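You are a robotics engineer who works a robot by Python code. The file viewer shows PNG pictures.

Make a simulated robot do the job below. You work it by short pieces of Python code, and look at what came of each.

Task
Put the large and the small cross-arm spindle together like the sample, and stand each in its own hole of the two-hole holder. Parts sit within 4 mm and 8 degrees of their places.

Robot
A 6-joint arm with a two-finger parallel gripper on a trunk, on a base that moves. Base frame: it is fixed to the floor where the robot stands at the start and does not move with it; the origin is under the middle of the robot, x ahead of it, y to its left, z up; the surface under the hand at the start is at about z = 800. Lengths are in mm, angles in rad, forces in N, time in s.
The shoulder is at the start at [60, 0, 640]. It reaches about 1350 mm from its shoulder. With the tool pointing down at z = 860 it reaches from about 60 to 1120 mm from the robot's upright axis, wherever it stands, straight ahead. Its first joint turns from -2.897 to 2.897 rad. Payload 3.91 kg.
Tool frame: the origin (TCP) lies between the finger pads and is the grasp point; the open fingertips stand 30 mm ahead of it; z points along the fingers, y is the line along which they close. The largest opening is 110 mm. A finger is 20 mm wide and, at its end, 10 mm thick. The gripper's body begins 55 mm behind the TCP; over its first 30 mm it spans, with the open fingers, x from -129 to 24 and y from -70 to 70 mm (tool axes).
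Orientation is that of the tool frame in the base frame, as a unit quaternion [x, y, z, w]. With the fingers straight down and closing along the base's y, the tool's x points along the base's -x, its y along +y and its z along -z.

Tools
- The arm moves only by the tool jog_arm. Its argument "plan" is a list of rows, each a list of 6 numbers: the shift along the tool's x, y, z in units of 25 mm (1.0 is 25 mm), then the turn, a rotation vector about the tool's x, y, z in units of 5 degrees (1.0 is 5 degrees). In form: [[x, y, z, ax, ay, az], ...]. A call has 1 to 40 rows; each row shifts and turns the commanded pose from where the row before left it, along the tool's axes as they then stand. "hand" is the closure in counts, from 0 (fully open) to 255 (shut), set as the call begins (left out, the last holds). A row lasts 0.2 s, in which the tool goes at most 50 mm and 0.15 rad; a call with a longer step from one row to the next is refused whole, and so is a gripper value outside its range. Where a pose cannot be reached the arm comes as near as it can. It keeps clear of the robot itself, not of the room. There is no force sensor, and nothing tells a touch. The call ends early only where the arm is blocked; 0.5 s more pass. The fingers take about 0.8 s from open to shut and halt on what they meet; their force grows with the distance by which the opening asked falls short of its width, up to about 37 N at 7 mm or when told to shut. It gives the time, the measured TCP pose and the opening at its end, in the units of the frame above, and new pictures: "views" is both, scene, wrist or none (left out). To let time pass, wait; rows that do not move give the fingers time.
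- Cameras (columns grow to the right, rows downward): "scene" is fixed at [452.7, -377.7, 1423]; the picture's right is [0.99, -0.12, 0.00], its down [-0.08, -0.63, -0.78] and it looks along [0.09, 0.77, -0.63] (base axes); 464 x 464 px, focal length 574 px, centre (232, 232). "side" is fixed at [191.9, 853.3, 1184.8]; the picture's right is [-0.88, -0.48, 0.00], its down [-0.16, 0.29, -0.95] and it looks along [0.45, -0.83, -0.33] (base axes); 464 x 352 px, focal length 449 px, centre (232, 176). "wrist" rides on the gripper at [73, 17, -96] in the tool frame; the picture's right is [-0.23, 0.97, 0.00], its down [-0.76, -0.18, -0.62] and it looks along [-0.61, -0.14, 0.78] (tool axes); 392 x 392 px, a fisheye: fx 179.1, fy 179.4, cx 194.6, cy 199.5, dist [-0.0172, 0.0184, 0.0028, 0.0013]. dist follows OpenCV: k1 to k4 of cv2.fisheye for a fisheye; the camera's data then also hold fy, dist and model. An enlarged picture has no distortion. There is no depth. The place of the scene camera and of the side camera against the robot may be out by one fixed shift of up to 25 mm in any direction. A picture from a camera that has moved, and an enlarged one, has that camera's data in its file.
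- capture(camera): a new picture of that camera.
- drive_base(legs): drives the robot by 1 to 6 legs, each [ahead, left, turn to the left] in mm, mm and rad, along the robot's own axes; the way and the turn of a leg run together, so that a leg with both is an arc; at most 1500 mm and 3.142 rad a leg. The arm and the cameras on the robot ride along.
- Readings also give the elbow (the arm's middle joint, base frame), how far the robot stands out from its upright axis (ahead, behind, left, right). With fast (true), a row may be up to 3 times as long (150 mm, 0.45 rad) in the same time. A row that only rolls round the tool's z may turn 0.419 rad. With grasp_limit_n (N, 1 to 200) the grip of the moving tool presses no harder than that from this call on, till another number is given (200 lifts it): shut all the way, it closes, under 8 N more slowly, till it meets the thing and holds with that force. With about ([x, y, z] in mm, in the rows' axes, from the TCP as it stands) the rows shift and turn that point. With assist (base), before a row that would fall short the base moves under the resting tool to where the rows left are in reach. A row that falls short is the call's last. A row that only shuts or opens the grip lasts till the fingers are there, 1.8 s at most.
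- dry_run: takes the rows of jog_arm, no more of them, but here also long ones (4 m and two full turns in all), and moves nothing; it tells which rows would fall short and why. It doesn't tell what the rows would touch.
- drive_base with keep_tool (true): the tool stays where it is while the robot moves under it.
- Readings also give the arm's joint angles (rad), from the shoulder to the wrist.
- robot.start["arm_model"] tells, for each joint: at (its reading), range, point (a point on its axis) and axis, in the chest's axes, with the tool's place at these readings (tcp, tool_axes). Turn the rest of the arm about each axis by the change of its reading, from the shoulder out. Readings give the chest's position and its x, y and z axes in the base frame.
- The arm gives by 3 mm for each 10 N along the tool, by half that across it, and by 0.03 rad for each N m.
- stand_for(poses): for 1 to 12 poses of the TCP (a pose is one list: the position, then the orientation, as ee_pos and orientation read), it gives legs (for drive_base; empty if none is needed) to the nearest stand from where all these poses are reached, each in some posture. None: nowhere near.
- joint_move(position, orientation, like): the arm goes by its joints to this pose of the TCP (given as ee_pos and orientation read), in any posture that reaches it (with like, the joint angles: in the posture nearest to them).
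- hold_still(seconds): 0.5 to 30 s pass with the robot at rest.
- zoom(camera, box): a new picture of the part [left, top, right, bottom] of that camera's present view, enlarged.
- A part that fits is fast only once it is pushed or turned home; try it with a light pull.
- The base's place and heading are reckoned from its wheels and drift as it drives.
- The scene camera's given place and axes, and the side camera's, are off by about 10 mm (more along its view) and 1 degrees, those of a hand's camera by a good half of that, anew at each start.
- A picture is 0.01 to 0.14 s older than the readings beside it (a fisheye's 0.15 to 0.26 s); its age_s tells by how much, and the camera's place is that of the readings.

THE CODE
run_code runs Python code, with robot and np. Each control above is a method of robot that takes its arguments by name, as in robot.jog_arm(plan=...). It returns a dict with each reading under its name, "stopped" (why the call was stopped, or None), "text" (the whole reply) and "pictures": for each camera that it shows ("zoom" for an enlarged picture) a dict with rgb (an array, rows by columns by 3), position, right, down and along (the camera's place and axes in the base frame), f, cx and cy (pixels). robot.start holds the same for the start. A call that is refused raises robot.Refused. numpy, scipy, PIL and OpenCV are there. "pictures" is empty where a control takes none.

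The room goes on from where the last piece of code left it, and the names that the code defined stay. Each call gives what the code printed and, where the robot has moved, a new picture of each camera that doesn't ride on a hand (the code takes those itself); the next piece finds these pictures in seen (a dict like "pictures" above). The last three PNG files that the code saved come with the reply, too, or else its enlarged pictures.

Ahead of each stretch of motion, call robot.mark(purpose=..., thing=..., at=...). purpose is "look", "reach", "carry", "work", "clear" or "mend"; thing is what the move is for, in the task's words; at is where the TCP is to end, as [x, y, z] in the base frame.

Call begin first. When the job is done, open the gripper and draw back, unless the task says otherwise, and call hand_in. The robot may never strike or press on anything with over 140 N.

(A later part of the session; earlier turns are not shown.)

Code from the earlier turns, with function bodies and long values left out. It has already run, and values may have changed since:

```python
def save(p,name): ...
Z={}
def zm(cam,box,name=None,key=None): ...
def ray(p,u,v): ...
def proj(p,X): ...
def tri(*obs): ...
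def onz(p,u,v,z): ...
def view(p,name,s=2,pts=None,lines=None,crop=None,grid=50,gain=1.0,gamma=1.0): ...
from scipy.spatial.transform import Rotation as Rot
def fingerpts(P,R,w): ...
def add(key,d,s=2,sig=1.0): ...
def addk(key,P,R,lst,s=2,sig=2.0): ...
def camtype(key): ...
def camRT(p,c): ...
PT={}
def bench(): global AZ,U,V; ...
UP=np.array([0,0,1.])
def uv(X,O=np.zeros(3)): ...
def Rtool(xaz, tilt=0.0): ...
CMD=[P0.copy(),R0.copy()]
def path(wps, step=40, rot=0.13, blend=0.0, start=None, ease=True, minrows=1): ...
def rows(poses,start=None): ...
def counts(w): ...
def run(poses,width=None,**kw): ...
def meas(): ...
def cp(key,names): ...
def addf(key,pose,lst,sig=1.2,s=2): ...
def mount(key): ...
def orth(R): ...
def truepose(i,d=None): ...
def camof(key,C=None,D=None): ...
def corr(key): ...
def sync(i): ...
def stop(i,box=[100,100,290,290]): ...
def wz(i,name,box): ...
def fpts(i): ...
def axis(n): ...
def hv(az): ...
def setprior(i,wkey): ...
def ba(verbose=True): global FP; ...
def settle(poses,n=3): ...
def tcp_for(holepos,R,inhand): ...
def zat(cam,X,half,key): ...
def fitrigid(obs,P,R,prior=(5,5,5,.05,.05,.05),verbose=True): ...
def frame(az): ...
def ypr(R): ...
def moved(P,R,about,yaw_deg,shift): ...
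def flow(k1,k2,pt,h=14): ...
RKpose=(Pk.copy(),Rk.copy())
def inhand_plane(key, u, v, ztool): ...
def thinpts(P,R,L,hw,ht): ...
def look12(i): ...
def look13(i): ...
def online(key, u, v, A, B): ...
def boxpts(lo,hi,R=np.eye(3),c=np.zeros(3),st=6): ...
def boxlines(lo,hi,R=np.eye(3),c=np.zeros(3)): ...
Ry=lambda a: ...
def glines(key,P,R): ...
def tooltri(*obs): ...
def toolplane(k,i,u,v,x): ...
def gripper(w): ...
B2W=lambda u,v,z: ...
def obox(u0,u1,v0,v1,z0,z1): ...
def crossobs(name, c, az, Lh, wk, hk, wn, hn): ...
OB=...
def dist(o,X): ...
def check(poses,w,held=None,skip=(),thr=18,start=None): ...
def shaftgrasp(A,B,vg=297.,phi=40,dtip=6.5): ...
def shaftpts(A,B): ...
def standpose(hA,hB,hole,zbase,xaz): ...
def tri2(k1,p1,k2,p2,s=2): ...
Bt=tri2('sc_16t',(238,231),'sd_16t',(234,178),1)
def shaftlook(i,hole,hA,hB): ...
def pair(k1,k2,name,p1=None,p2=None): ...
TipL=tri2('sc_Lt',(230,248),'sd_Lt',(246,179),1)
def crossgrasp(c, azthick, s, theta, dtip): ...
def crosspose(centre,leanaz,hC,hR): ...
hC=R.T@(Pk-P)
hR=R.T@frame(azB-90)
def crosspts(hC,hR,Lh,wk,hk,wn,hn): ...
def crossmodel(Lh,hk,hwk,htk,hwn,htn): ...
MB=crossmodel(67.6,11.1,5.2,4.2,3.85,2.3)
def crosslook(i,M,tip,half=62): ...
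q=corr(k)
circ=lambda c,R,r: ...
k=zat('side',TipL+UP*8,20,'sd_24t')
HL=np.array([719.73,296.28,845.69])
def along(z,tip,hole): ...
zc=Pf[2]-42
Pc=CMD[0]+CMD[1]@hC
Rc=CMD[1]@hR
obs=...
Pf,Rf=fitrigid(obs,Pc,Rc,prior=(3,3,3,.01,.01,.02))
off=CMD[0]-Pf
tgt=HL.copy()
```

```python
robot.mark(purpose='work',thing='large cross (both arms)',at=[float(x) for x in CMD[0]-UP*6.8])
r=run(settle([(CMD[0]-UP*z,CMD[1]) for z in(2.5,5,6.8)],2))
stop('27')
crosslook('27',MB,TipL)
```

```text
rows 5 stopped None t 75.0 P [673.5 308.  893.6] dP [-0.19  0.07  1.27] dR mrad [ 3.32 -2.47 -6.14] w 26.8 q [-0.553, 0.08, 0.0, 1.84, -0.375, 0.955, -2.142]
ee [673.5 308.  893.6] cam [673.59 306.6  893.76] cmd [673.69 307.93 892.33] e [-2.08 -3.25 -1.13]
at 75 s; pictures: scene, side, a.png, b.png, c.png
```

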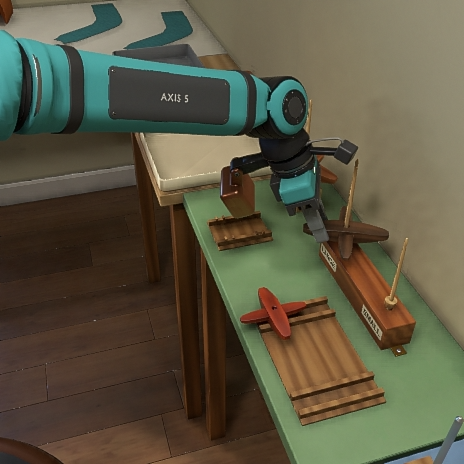

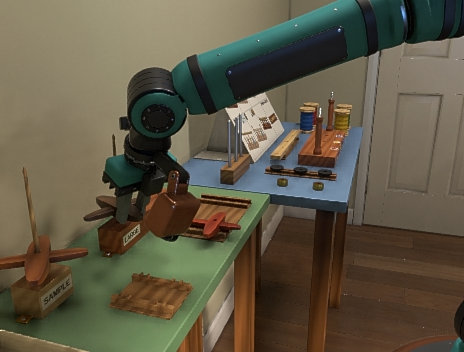

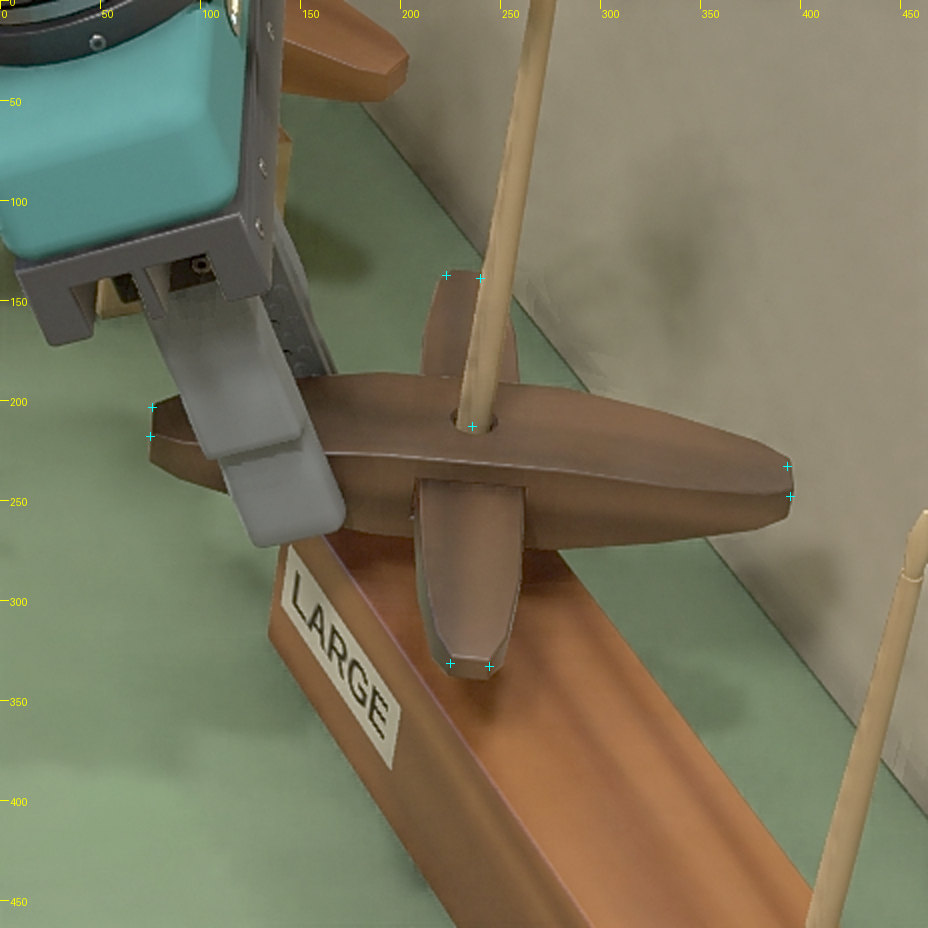

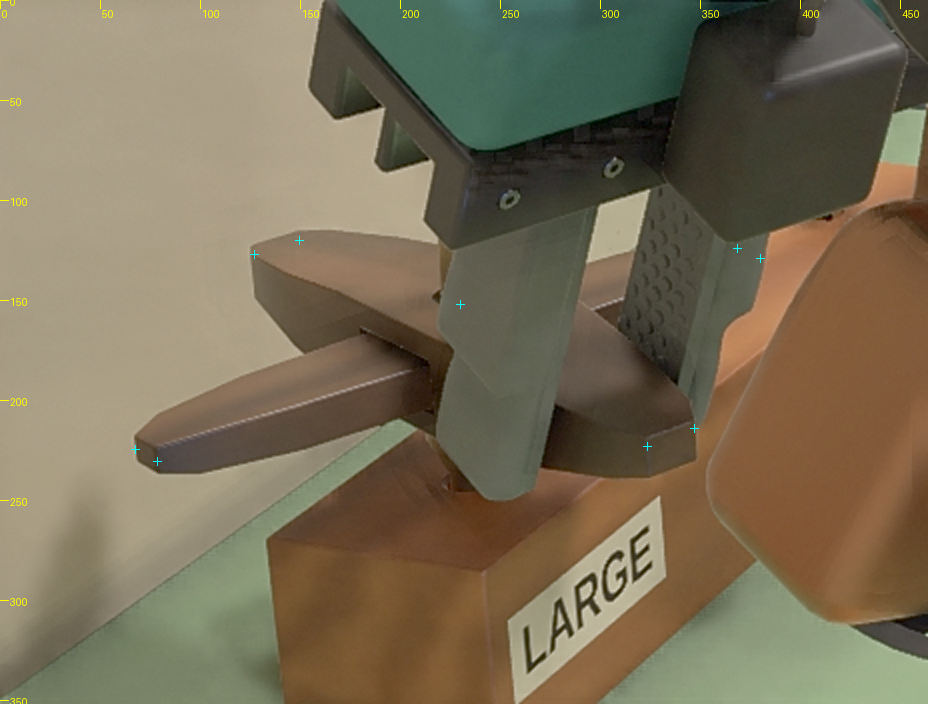

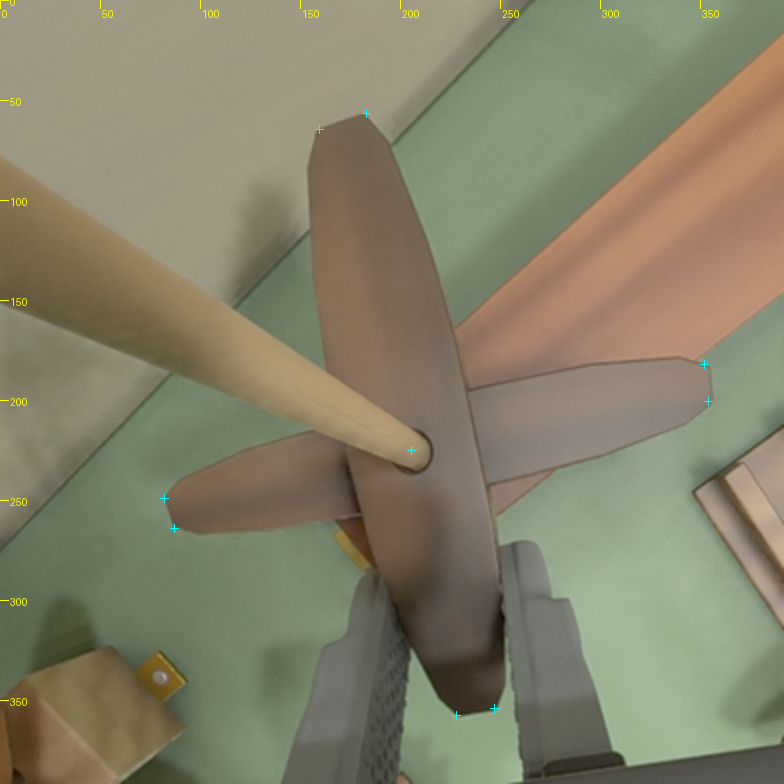

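```python
Pc=CMD[0]+CMD[1]@hC; Rc=CMD[1]@hR
obs=[('sc_x27',MB['hole'],(473,421)),('sc_x27',MB['kp1'],(153,403)),('sc_x27',MB['kp2'],(151,433)),('sc_x27',MB['km1'],(790,459)),('sc_x27',MB['km2'],(794,490)),
('sd_x27',MB['kp1'],(647,442)),('sd_x27',MB['kp2'],(695,426)),('sd_x27',MB['km1'],(250,246))]
Pf,Rf=fitrigid(obs,Pc,Rc,prior=(3,3,3,.01,.02,.02)); print(Pf,Pf-Pc,ypr(Rf),'underside',Pf[2]-11.1,'collar top',TipL[2]-(Bt[2]-911.66))
B=PT['holeS']+UP*131.5
k=zat('scene',B,30,'sc_St'); k2=zat('side',B,30,'sd_St'); pair(k,k2,'a.png',proj(corr(k),[B]),proj(corr(k2),[B]))
MR=crossmodel(51.4,9.5,4.15,3.3,3.2,1.9)
Pr,Rr=RKpose; kp=[Pr+Rr@np.array(m) for m in MR.values()]
k=zat('scene',Pr,42,'sc_rx'); view(Z[k],'b.png',gamma=0.6,pts=proj(corr(k),kp))
k=zat('side',Pr,39,'sd_rx'); view(Z[k],'c.png',gamma=0.6,pts=proj(corr(k),kp))
```

```text
res [ 0.1 -0.1  0.3  0.7  0.3  0.3 -0.3 -0.1 -0.6 -0.5 -0.1 -0.  -0.7 -0.5  0.8  0.4] sd [0.14 0.18 0.15 6.8  2.78 2.74]
[719.44 295.93 873.06] [0.21 0.2  1.29] [75.11  0.19 -0.41] underside 861.9624725856216 collar top 862.9454961510554
at 75 s; pictures: a.png, b.png, c.png
```

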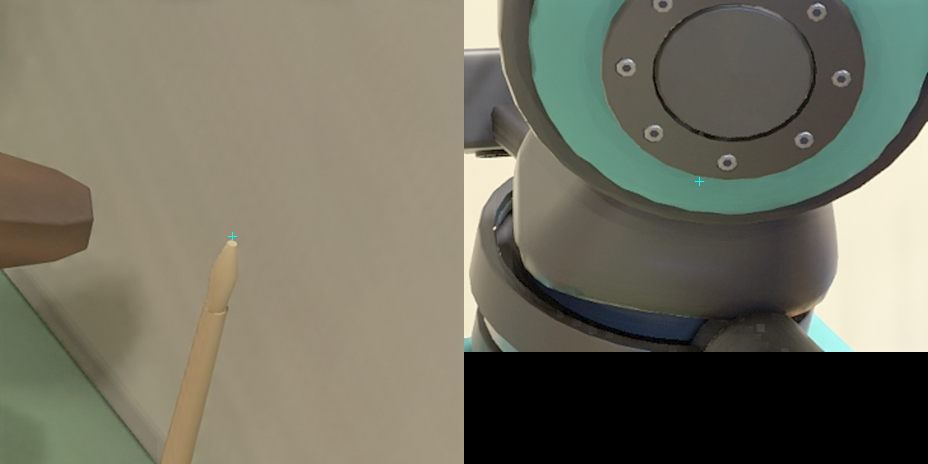

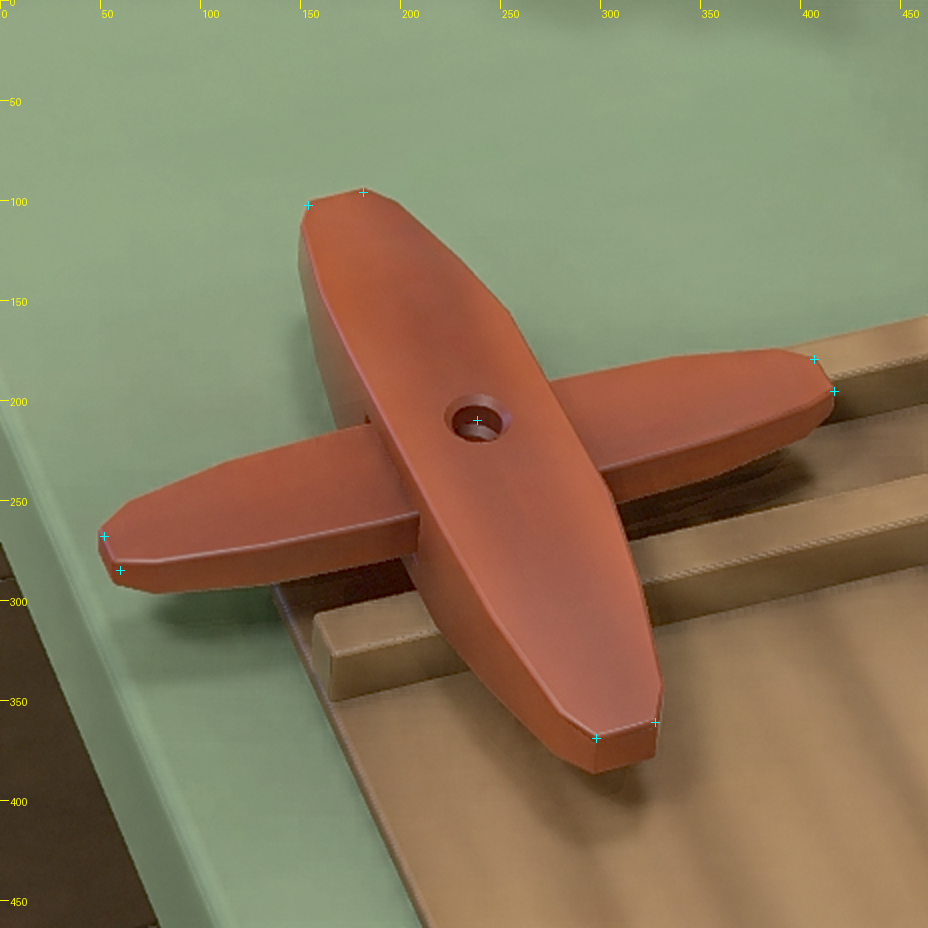

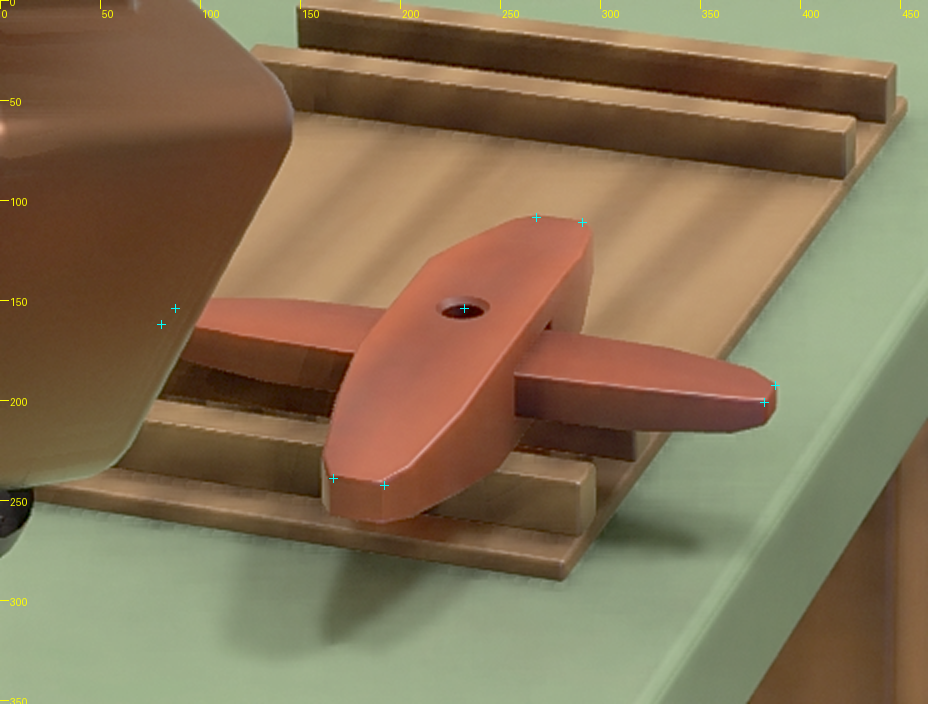

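```python
TipS,e=tri((corr('sc_St'),232,243),(corr('sd_x24'),861/2,460/2)); print(TipS,e,TipS-PT['holeS'])
obs=[('sc_rx',MR['hole'],(477.5,417.5)),('sc_rx',MR['kp1'],(364,188)),('sc_rx',MR['kp2'],(309,201)),('sc_rx',MR['km1'],(655,720)),('sc_rx',MR['km2'],(597,736)),
('sd_rx',MR['hole'],(463,307)),('sd_rx',MR['kp1'],(331,478)),('sd_rx',MR['kp2'],(382,482))]
Pr,Rr=fitrigid(obs,*RKpose,prior=(3,3,3,.005,.005,.05)); print(Pr,ypr(Rr))
azR=ypr(Rr)[0]+90
OB.update(crossobs('brown',Pf,75,67.6,14.8,11.1,11.2,5.2)); OB['shaftL']=('cap',HL,HL+UP*163,4); OB['shaftS']=('cap',PT['holeS'],TipS-UP*3,3)
OB.update(crossobs('red',Pr,azR-90,51.5,12,9.5,9,4.5))
gR,RR=crossgrasp(Pr,azR,29,20,7.5); print(uv(gR))
st=(CMD[0]+UP*1.0,CMD[1]); back=st[0]-CMD[1][:,2]*40+hv(165)*22
ps=path([(back,CMD[1]),(gR+UP*60,RR),(gR+UP*18,RR)],step=34,rot=0.14,blend=12,start=st)
check(ps+[(gR,RR)],42,thr=28,start=st); print(len(ps),robot.dry_run(plan=rows(ps+[(gR,RR)]))['text'])
for P,R in ps: print(uv(P))
```

```text
[746.49 147.63 976.32] [0.0, 0.0] [ -0.34  -0.87 130.71]
res [-0.1 -0.3  0.3  0.3  0.1  0.3  0.4 -0.1 -0.5 -0.2 -0.2  0.3  0.2 -1.   0.2  0.5] sd [0.08 0.14 0.13 2.35 3.45 1.93]
[584.88 180.19 823.51] [11.95  0.03  0.02]
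[606.63 109.34 844.65]
   ('fingers', 'rails1') 5.3 row 13 of 14
   ('fingers', 'brown_thick') 6.0 row 0 of 14
   ('fingers', 'red_thin') 8.0 row 13 of 14
   ('fingers', 'red_thick') 9.0 row 13 of 14
   ('fingers', 'table') 12.4 row 13 of 14
   ('cube', 'shaftL') 12.4 row 0 of 14
   ('fingers', 'armboard') 12.5 row 13 of 14
   ('fingers', 'brown_thin') 18.6 row 0 of 14
   ('fingers', 'holder') 23.2 row 0 of 14
   ('camarm', 'shaftL') 27.7 row 0 of 14
   ('brown', 'rackrail1') 27.7 row 13 of 14
13 every row is in reach
[710.95 185.74 900.67]
[697.03 192.31 915.37]
[678.5  193.19 928.28]
[669.35 182.52 925.28]
[660.21 171.85 922.27]
[651.07 161.19 919.27]
[641.93 150.52 916.26]
[632.78 139.85 913.25]
[623.64 129.18 910.25]
[614.5  118.52 907.24]
[606.66 109.37 894.58]
[606.63 109.34 873.3 ]
[606.63 109.34 862.65]
at 75 s; pictures: scene, side
```

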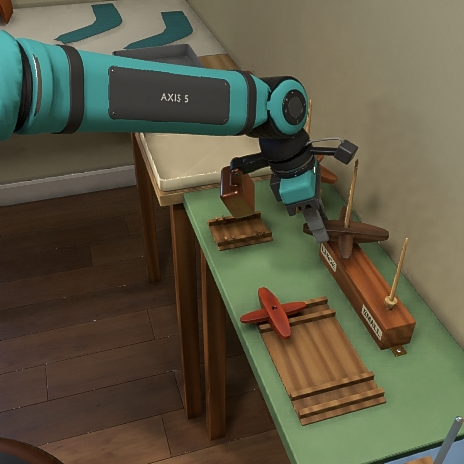

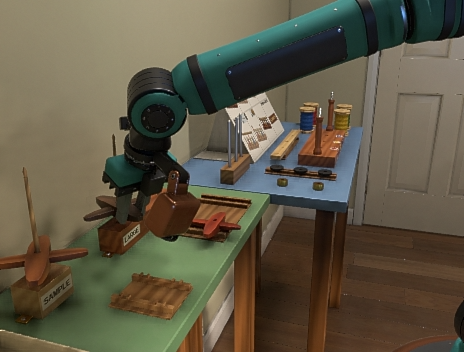

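```python
robot.mark(purpose='clear',thing='large cross (both arms)',at=[float(x) for x in back])
run([tuple(CMD)],width=44)
CMD[0]=CMD[0]+np.array([0.2,0.2,0.0])
robot.mark(purpose='reach',thing='small cross (both arms)',at=[float(x) for x in gR])
ps=path([(back,CMD[1]),(gR+UP*60,RR),(gR+UP*18,RR)],step=34,rot=0.14,blend=12)
r=run(settle(ps))
stop('28')
kp=[Pr+Rr@np.array(m) for m in MR.values()]
k=wz('28','rx',[105,90,260,235]); view(Z[k],'a.png',gamma=0.6,pts=proj(corr(k),kp))
k=zat('scene',Pr+V*20+UP*15,45,'sc_g28'); view(Z[k],'b.png',gamma=0.6,pts=proj(corr(k),fpts('28')))
k=zat('side',HL+UP*25,50,'sd_L28'); view(Z[k],'c.png',gamma=0.6)
```

```text
rows 1 stopped None t 75.6 P [674.3 308.4 891.7] dP [ 0.61  0.47 -0.63] dR mrad [ 0.96 -2.17 -4.61] w 44.0 q [-0.553, 0.08, 0.0, 1.843, -0.377, 0.953, -2.14]
rows 16 stopped None t 78.9 P [578.7 216.3 862.1] dP [ 1.42  0.2  -0.55] dR mrad [-2.63 -1.13 -1.05] w 44.0 q [-0.515, 0.014, 0.0, 1.965, -0.349, 1.286, -1.143]
ee [578.7 216.3 862.1] cam [577.87 215.13 862.  ] cmd [577.28 216.1  862.65] e [ 0.5  -0.46 -0.89]
at 79 s; pictures: scene, side, a.png, b.png, c.png
```

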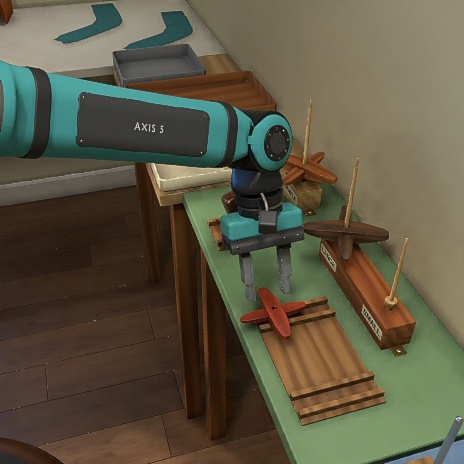

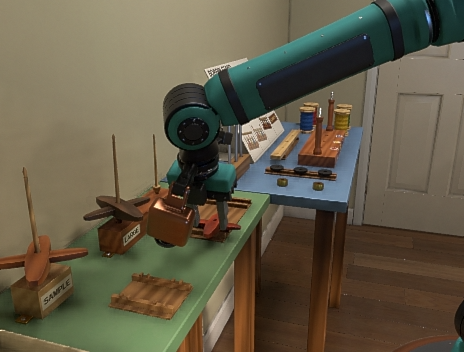

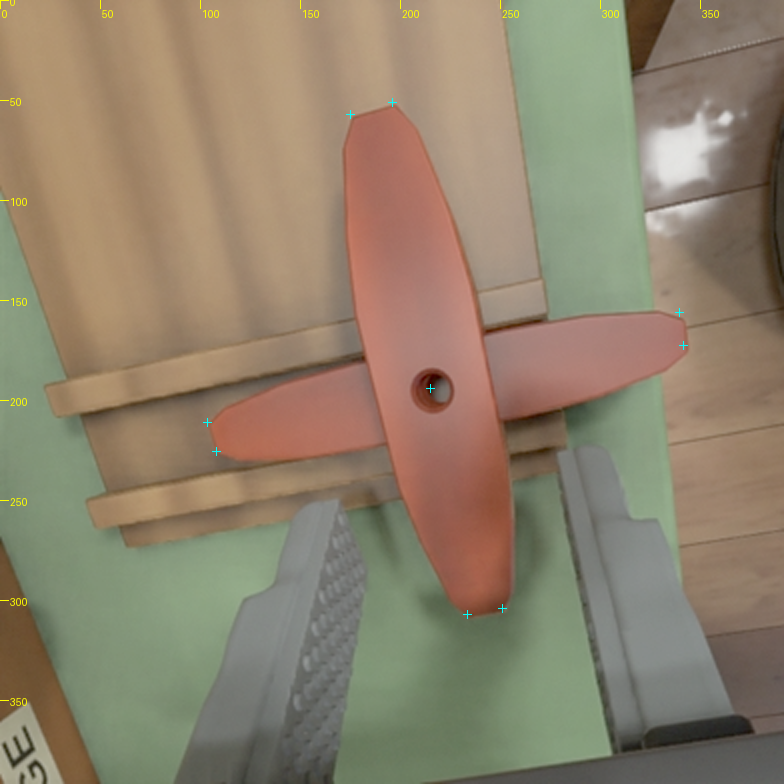

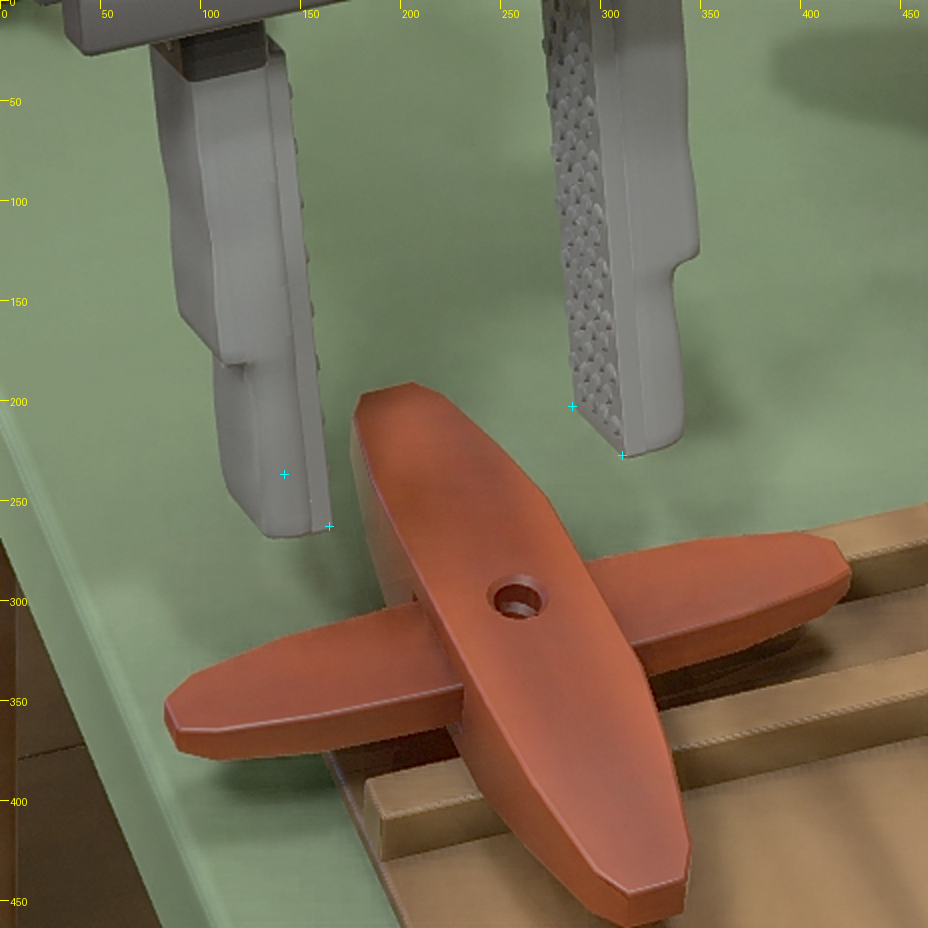

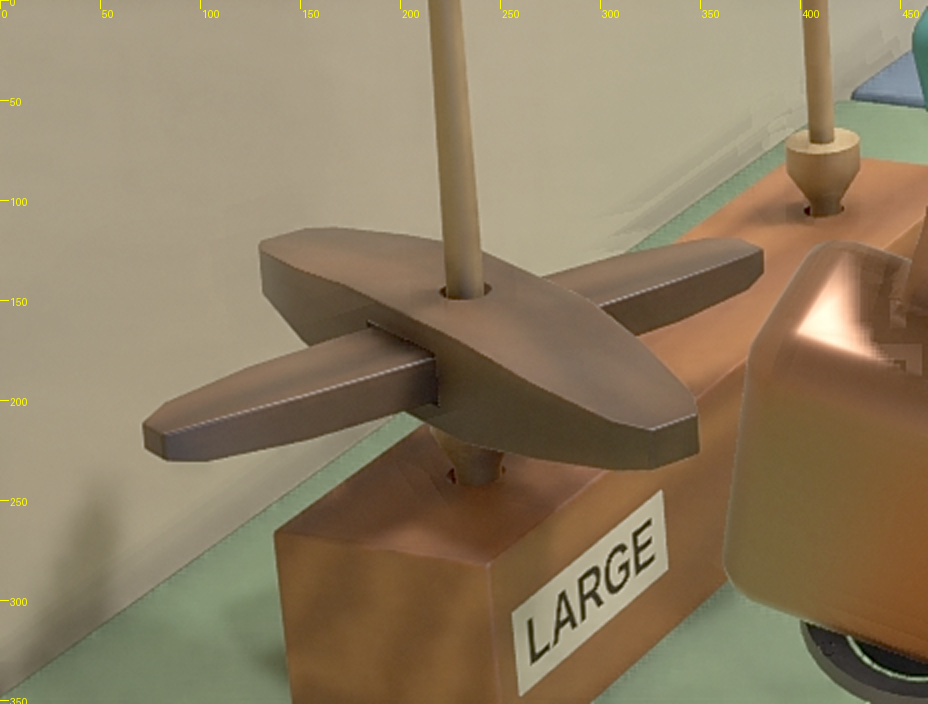

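```python
add('w28_rx',dict(RX=(432,390.5),RX_mb=(351,117),RX_mf=(395,105),RX_pb=(468,616),RX_pf=(505,610)),sig=0.8)
add('sc_rx',dict(RX=(477.5,417.5),RX_mb=(655,720),RX_mf=(597,736),RX_pb=(364,188),RX_pf=(309,201)),sig=0.7)
add('sd_rx',dict(RX=(463,307),RX_pb=(331,478),RX_pf=(382,482)),sig=0.7)
addf('w28_rx','28',[((1,-1),(339,499)),((1,1),(558,451))],1.0)
addf('sc_g28','28',[((1,1),(330,529)),((1,-1),(625,459)),((-1,-1),(572,406))],1.0)
sd=ba(False)
P,R=truepose('28'); print('pose28',P-CMD[0],1e3*Rot.from_matrix(R@CMD[1].T).as_rotvec(),PT['RX']-Pr)
sync('28')
Pr=PT['RX']-UP*9.5
gR,RR=crossgrasp(Pr,azR,29,20,7.5)
r=run(path([(gR,RR)],step=12),width=36)
r=run(settle([tuple(CMD)],2),width=0)
stop('29')
kp=[Pr+Rr@np.array(m) for m in MR.values()]
k=wz('29','rx',[105,80,260,235]); view(Z[k],'a.png',gamma=0.6,pts=proj(corr(k),kp))
k=zat('side',TipS,30,'sd_St'); k1=zat('scene',TipS,30,'sc_St'); pair(k1,k,'b.png',proj(corr(k1),[TipS]),proj(corr(k),[TipS]))
P,R=CMD
hC=R.T@(Pr-P); hR=R.T@frame(azR-90); print(hC)
held=crosspts(hC,hR,51.5,12,9.5,9,4.5)
for n_ in('red_thick','red_thin'): OB.pop(n_,None)
Ph,Rh=crosspose(TipS+UP*(8+9.5),165,hC,hR)
Pm,Rm=crosspose(B2W(660,40,995),135,hC,hR)
ps=path([(CMD[0]+UP*50,CMD[1]),(Pm,Rm),(Ph+UP*14,Rh),(Ph,Rh)],step=32,rot=0.11,blend=14)
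check(ps,23,held,thr=35)
Pe,Re=crosspose(PT['holeS']+UP*(17+9.5),165,hC,hR)
print('end'); check([(Pe+UP*z,Re) for z in(80,40,0)],40,held,thr=35,start=(Ph,Rh))
print(len(ps),robot.dry_run(plan=rows(ps+[(Pe,Re)]))['text'])
```

```text
pose28 [ 0.52 -0.46 -0.27] [-0.93 -0.77 -0.37] [-0.03 -0.02  9.51]
rows 4 stopped None t 80.2 P [577.1 216.1 843.3] dP [-0.15  0.03 -1.36] dR mrad [-4.16  0.11 -1.32] w 35.8 q [-0.518, 0.024, 0.0, 1.988, -0.353, 1.257, -1.129]
rows 3 stopped None t 81.1 P [576.7 215.8 843.3] dP [-0.55 -0.27 -1.36] dR mrad [ 6.17 -0.21 -1.19] w 21.8 q [-0.515, 0.023, 0.0, 1.99, -0.347, 1.253, -1.133]
ee [576.7 215.8 843.3] cam [576.93 216.49 844.35] cmd [577.25 216.07 844.66] e [-1.75 -0.45 -0.03]
[27.25 -0.   32.42]
   ('held', 'rails1') 5.4 row 0 of 14
   ('held', 'shaftS') 8.4 row 13 of 14
   ('fingers', 'rails1') 10.3 row 0 of 14
   ('held', 'armboard') 15.6 row 0 of 14
   ('fingers', 'armboard') 17.5 row 0 of 14
   ('fingers', 'table') 17.7 row 0 of 14
   ('held', 'table') 18.6 row 0 of 14
   ('fingers', 'shaftS') 23.6 row 13 of 14
   ('brown', 'rackrail1') 31.5 row 0 of 14
end
   ('held', 'shaftS') 0.0 row 0 of 3
   ('fingers', 'holder') 16.3 row 2 of 3
   ('held', 'holder') 17.3 row 2 of 3
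   ('fingers', 'shaftS') 22.6 row 0 of 3
   ('housing', 'shaftS') 29.9 row 2 of 3
   ('fingers', 'brown_thin') 34.6 row 2 of 3
   ('held', 'wall') 35.0 row 0 of 3
14 every row is in reach
at 81 s; pictures: scene, side, a.png, b.png
```

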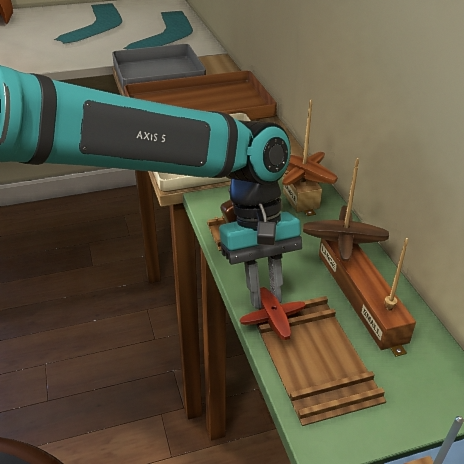

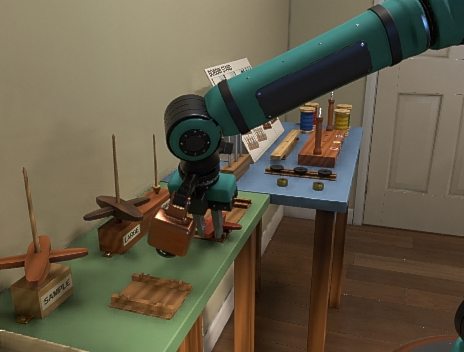

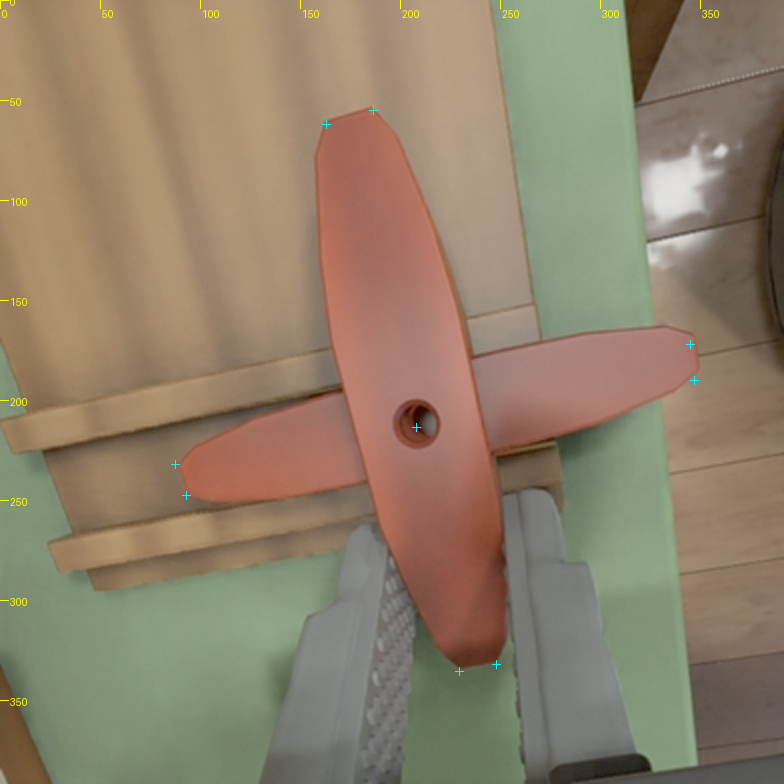

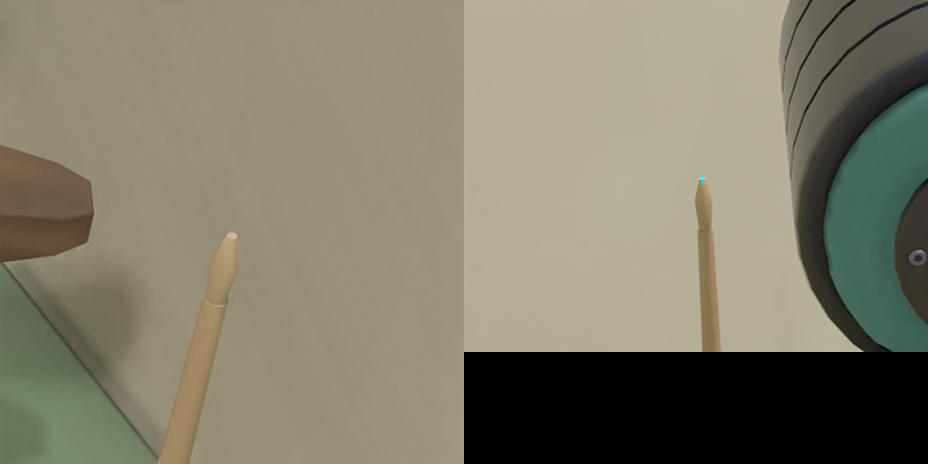

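```python
ps=path([(CMD[0]+UP*50,CMD[1]),(Pm,Rm),(Ph+UP*14,Rh),(Ph,Rh)],step=27,rot=0.10,blend=18)
robot.mark(purpose='carry',thing='small cross (both arms)',at=[float(x) for x in Pe])
r=run(settle(ps))
stop('30')
crosslook('30',MR,TipS,52)
```

```text
rows 18 stopped None t 84.8 P [ 710.8  156.7 1015.4] dP [-0.24 -0.43  0.44] dR mrad [-4.29 -1.23 -3.71] w 21.8 q [-0.293, 0.017, 0.0, 1.677, -0.202, 1.15, -2.529]
ee [ 710.8  156.7 1015.4] cam [ 711.26  157.   1015.21] cmd [ 711.04  157.13 1014.96] e [ 0.29 -0.75  1.63]
at 85 s; pictures: scene, side, a.png, b.png, c.png
```

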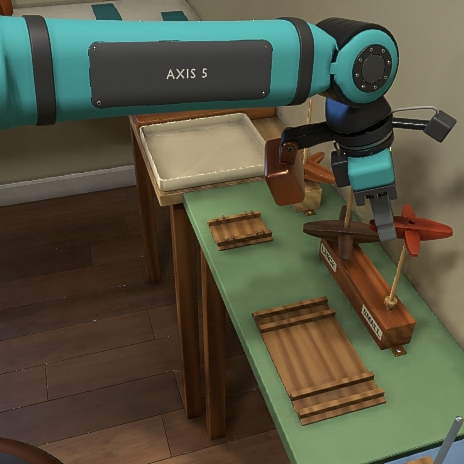

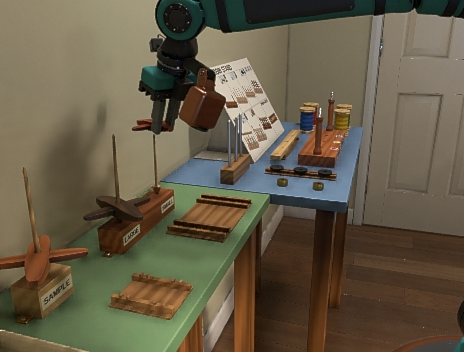

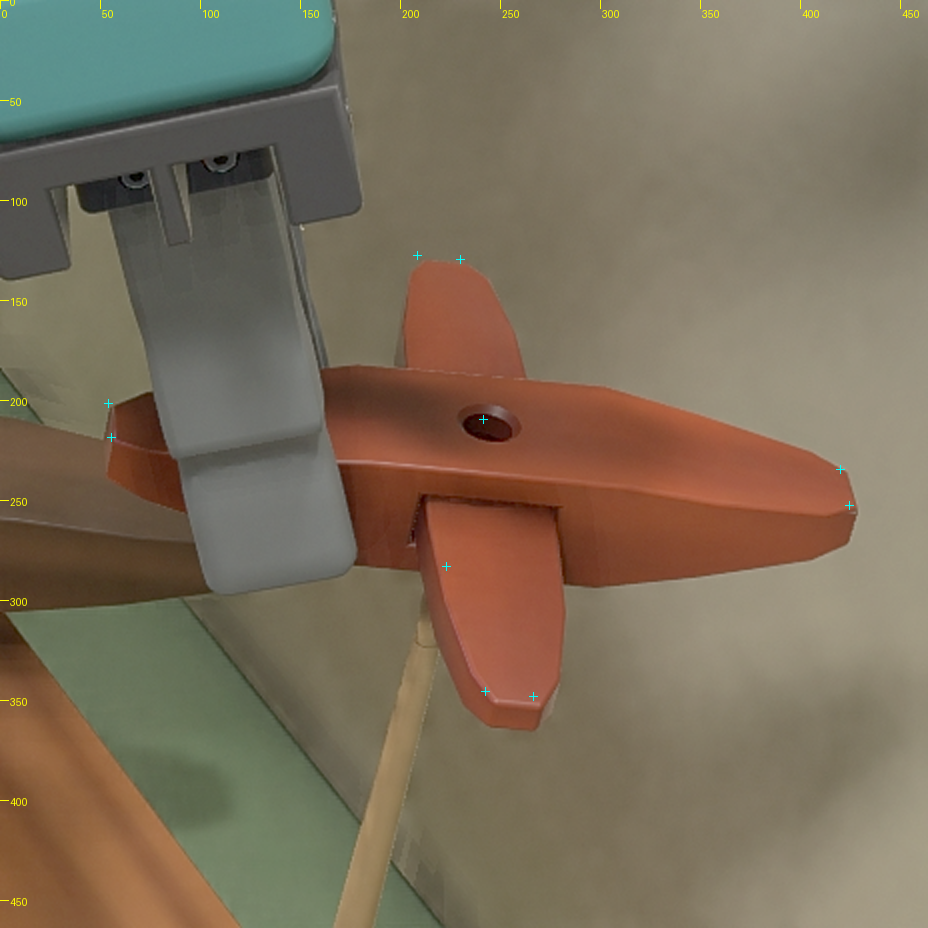

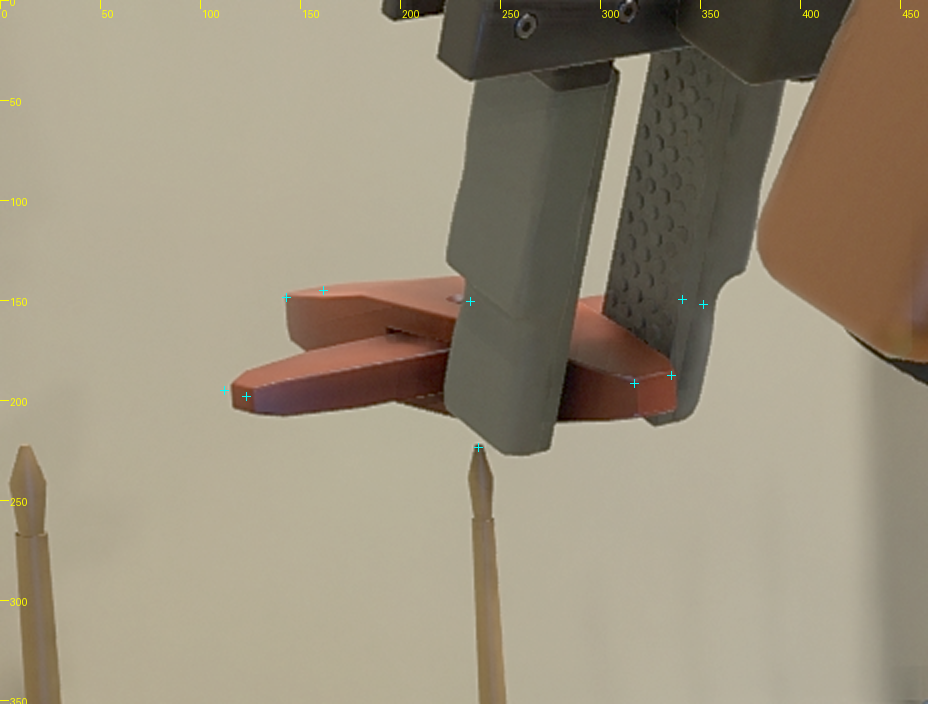

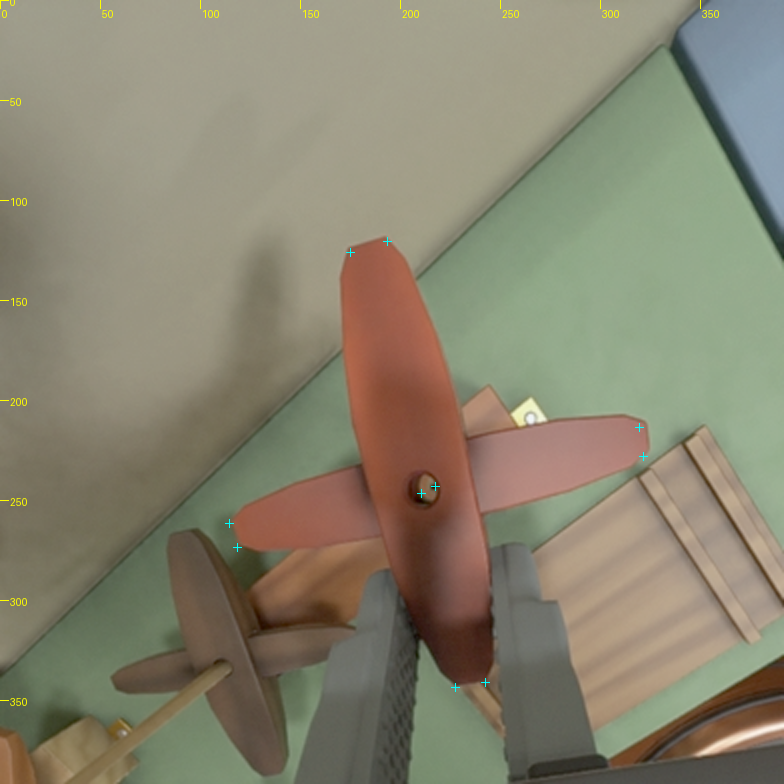

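```python
Pc=CMD[0]+CMD[1]@hC; Rc=CMD[1]@hR
obs=[('sc_x30',MR['hole'],(489,423)),('sc_x30',MR['kp1'],(112,406)),('sc_x30',MR['kp2'],(114,441)),('sc_x30',MR['km1'],(847,471)),('sc_x30',MR['km2'],(857,509)),
('sd_x30',MR['kp1'],(637,380)),('sd_x30',MR['kp2'],(675,371)),('sd_x30',MR['km1'],(287,296))]
Pf,Rf=fitrigid(obs,Pc,Rc,prior=(3,3,3,.01,.01,.02)); print(Pf-Pc,ypr(Rf),'bottom hole - tip',Pf-Rf[:,2]*9.5-TipS)
obs=[('sc_x30',MR['np1'],(424,260)),('sc_x30',MR['np2'],(466,264)),('sc_x30',MR['nm1'],(495,701)),('sc_x30',MR['nm2'],(542,705)),('sd_x30',MR['np1'],(253,391)),('sd_x30',MR['np2'],(232,387))]
Pn_,Rn_=fitrigid(obs,Pf,Rf,prior=(3,1,.5,.01,.01,.03)); print('thin in thick',Rf.T@(Pn_-Pf))
c=proj(corr('w30_x'),Pf); print(c)
k=wz('30','h',[170,138,204,172]); q=corr(k)
view(Z[k],'a.png',gamma=0.5,pts=proj(q,[TipS]),lines=[circ(Pc+UP*9.5,Rc,4.4)])
```

```text
res [-0.  -0.4  1.   0.2  1.3  0.  -0.7  0.6 -1.  -0.5  0.2 -0.1 -0.3  0.5  0.6 -0.4] sd [0.12 0.15 0.12 6.63 2.77 3.08]
[ 0.32 -1.14  0.3 ] [75.23  0.05  0.11] bottom hole - tip [ 0.3  -1.13  8.3 ]
res [-0.6  0.3  0.1  0.2 -0.3 -0.2  0.3  0.1 -0.2  0.2 -0.4 -0.7] sd [0.11 0.17 0.14 2.77 6.67 2.06]
thin in thick [-0.81 -0.21 -0.02]
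[215.29 243.75]
at 85 s; pictures: a.png
```

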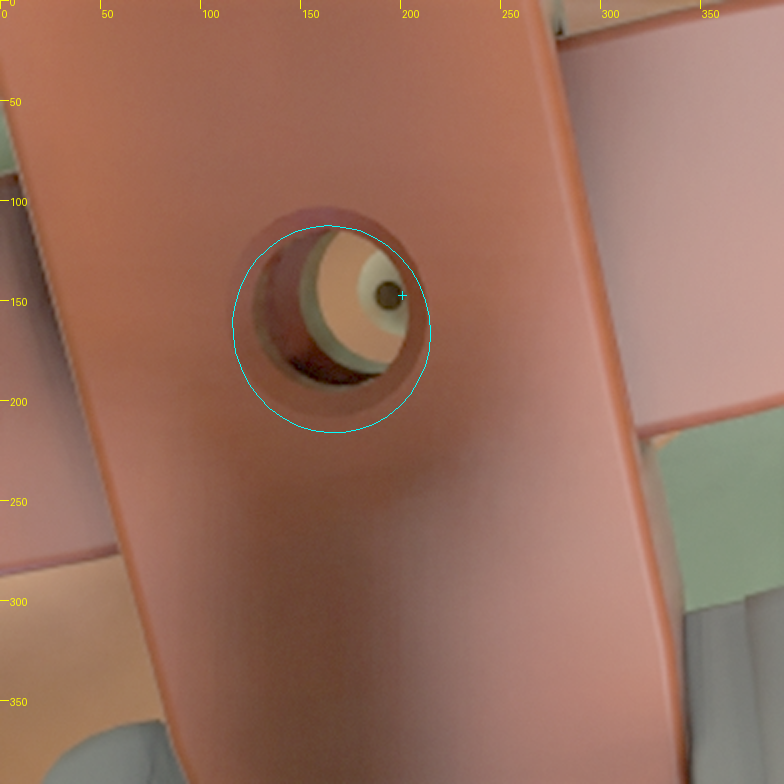

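```python
HS=np.array([746.45,148.34,846.04])
off=CMD[0]-Pf; bias=Rf[:,0]*0.4
p1=TipS+UP*(9.5+3)+bias+off
tgt=along(Pf[2]-42,TipS,HS)+bias*0.5
r=run(settle(path([(p1,CMD[1]),(p1-UP*14,CMD[1]),(tgt+off,CMD[1])],step=7),2))
stop('31')
crosslook('31',MR,TipS,52)
```

```text
rows 11 stopped None t 87.1 P [710.9 158.2 973.1] dP [ 0.13 -0.4   0.14] dR mrad [-4.29 -1.23 -3.71] w 21.8 q [-0.295, 0.023, 0.0, 1.749, -0.211, 1.075, -2.508]
ee [710.9 158.2 973.1] cam [709.97 156.34 971.76] cmd [710.77 158.6  972.96] e [1.3  0.22 0.76]
at 87 s; pictures: scene, side, a.png, b.png, c.png
```

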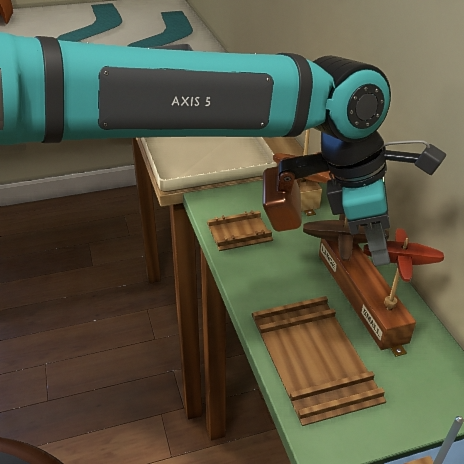

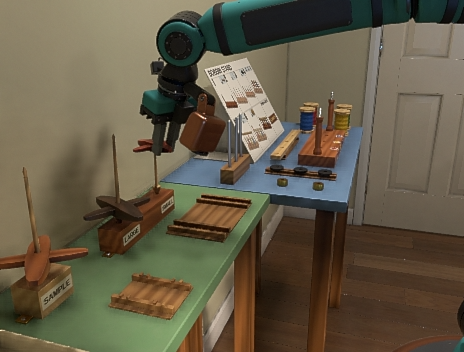

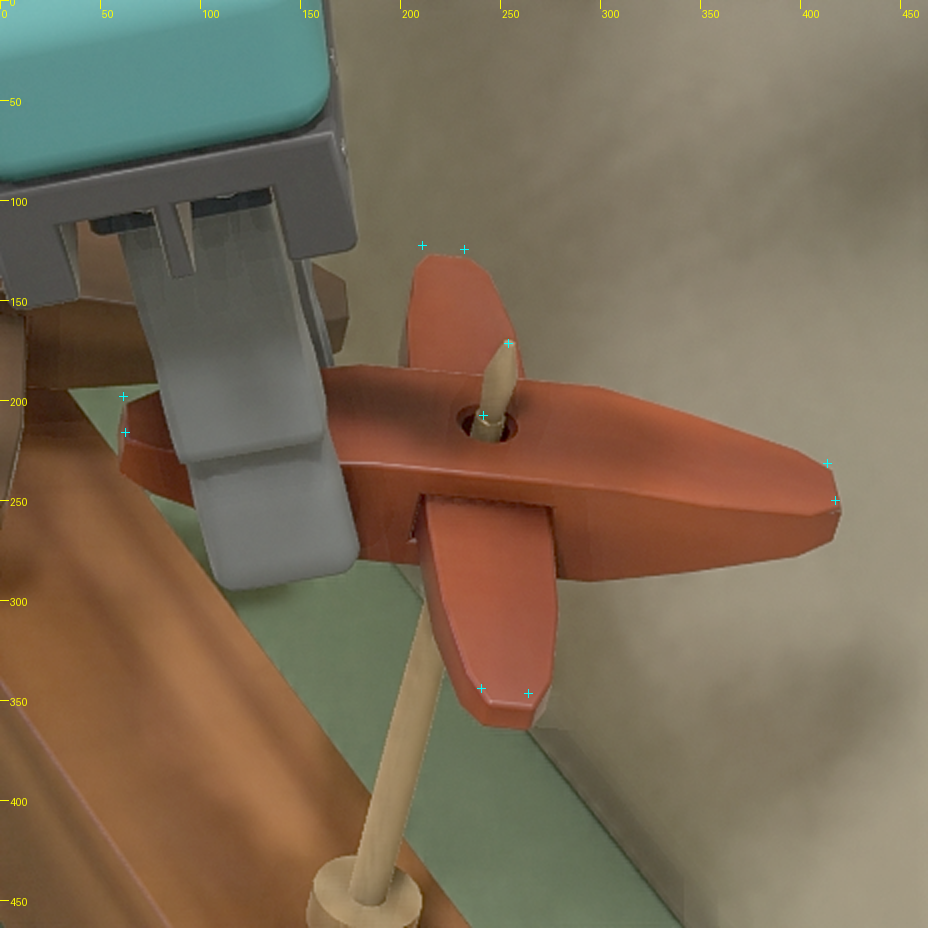

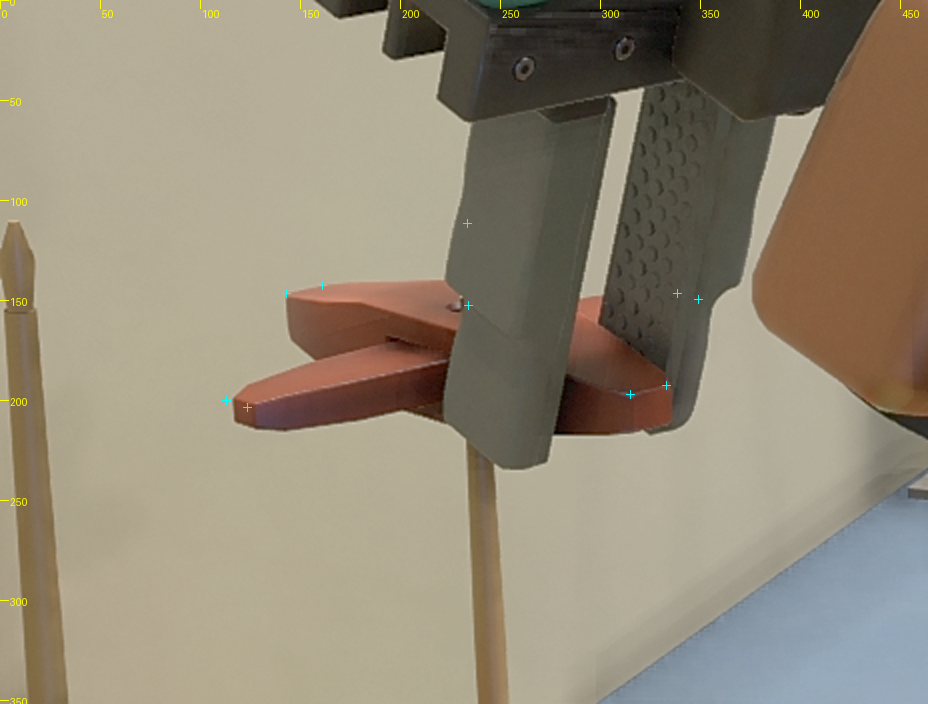

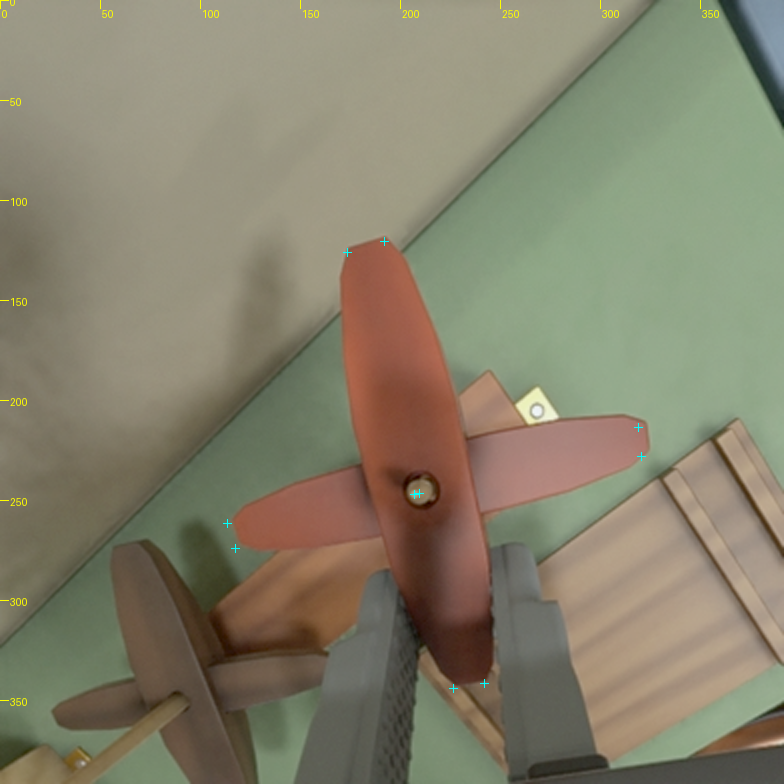

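```python
Pc=CMD[0]+CMD[1]@hC; Rc=CMD[1]@hR
obs=[('sc_x31',MR['hole'],(487,423)),('sc_x31',MR['kp1'],(126,403)),('sc_x31',MR['kp2'],(127,440)),('sc_x31',MR['km1'],(832,468)),('sc_x31',MR['km2'],(841,507)),
('sd_x31',MR['kp1'],(632,394)),('sd_x31',MR['kp2'],(669,384)),('sd_x31',MR['km1'],(286,295))]
Pf,Rf=fitrigid(obs,Pc,Rc,prior=(3,3,3,.01,.01,.02)); print(Pf-Pc,ypr(Rf))
off=CMD[0]-Pf
tgt=HS.copy(); tgt[2]=871.7
robot.mark(purpose='work',thing='small cross (both arms)',at=[float(x) for x in tgt+off])
ps=path([(tgt+off+UP*4,CMD[1])],step=13)+[(tgt+off+UP*z,CMD[1]) for z in(1.5,-0.5,-1.8)]
r=run(settle(ps,2))
stop('32')
crosslook('32',MR,TipS,52)
```

```text
res [ 0.3 -0.5  0.6  0.2  1.3 -0.6 -0.4  0.6 -0.7 -0.7  0.5  0.3  0.1  0.7  0.6 -0.1] sd [0.12 0.15 0.13 6.89 2.87 3.09]
[ 0.43 -0.92 -0.42] [75.31  0.12  0.12]
rows 13 stopped None t 89.9 P [710.3 159.  892.5] dP [-0.28  0.24  1.03] dR mrad [-4.8  -5.14 -3.62] w 21.8 q [-0.297, 0.047, 0.0, 1.871, -0.236, 0.93, -2.468]
ee [710.3 159.  892.5] cam [710.22 157.08 892.46] cmd [710.58 158.76 891.47] e [ 0.77 -1.85  2.05]
at 90 s; pictures: scene, side, a.png, b.png, c.png
```

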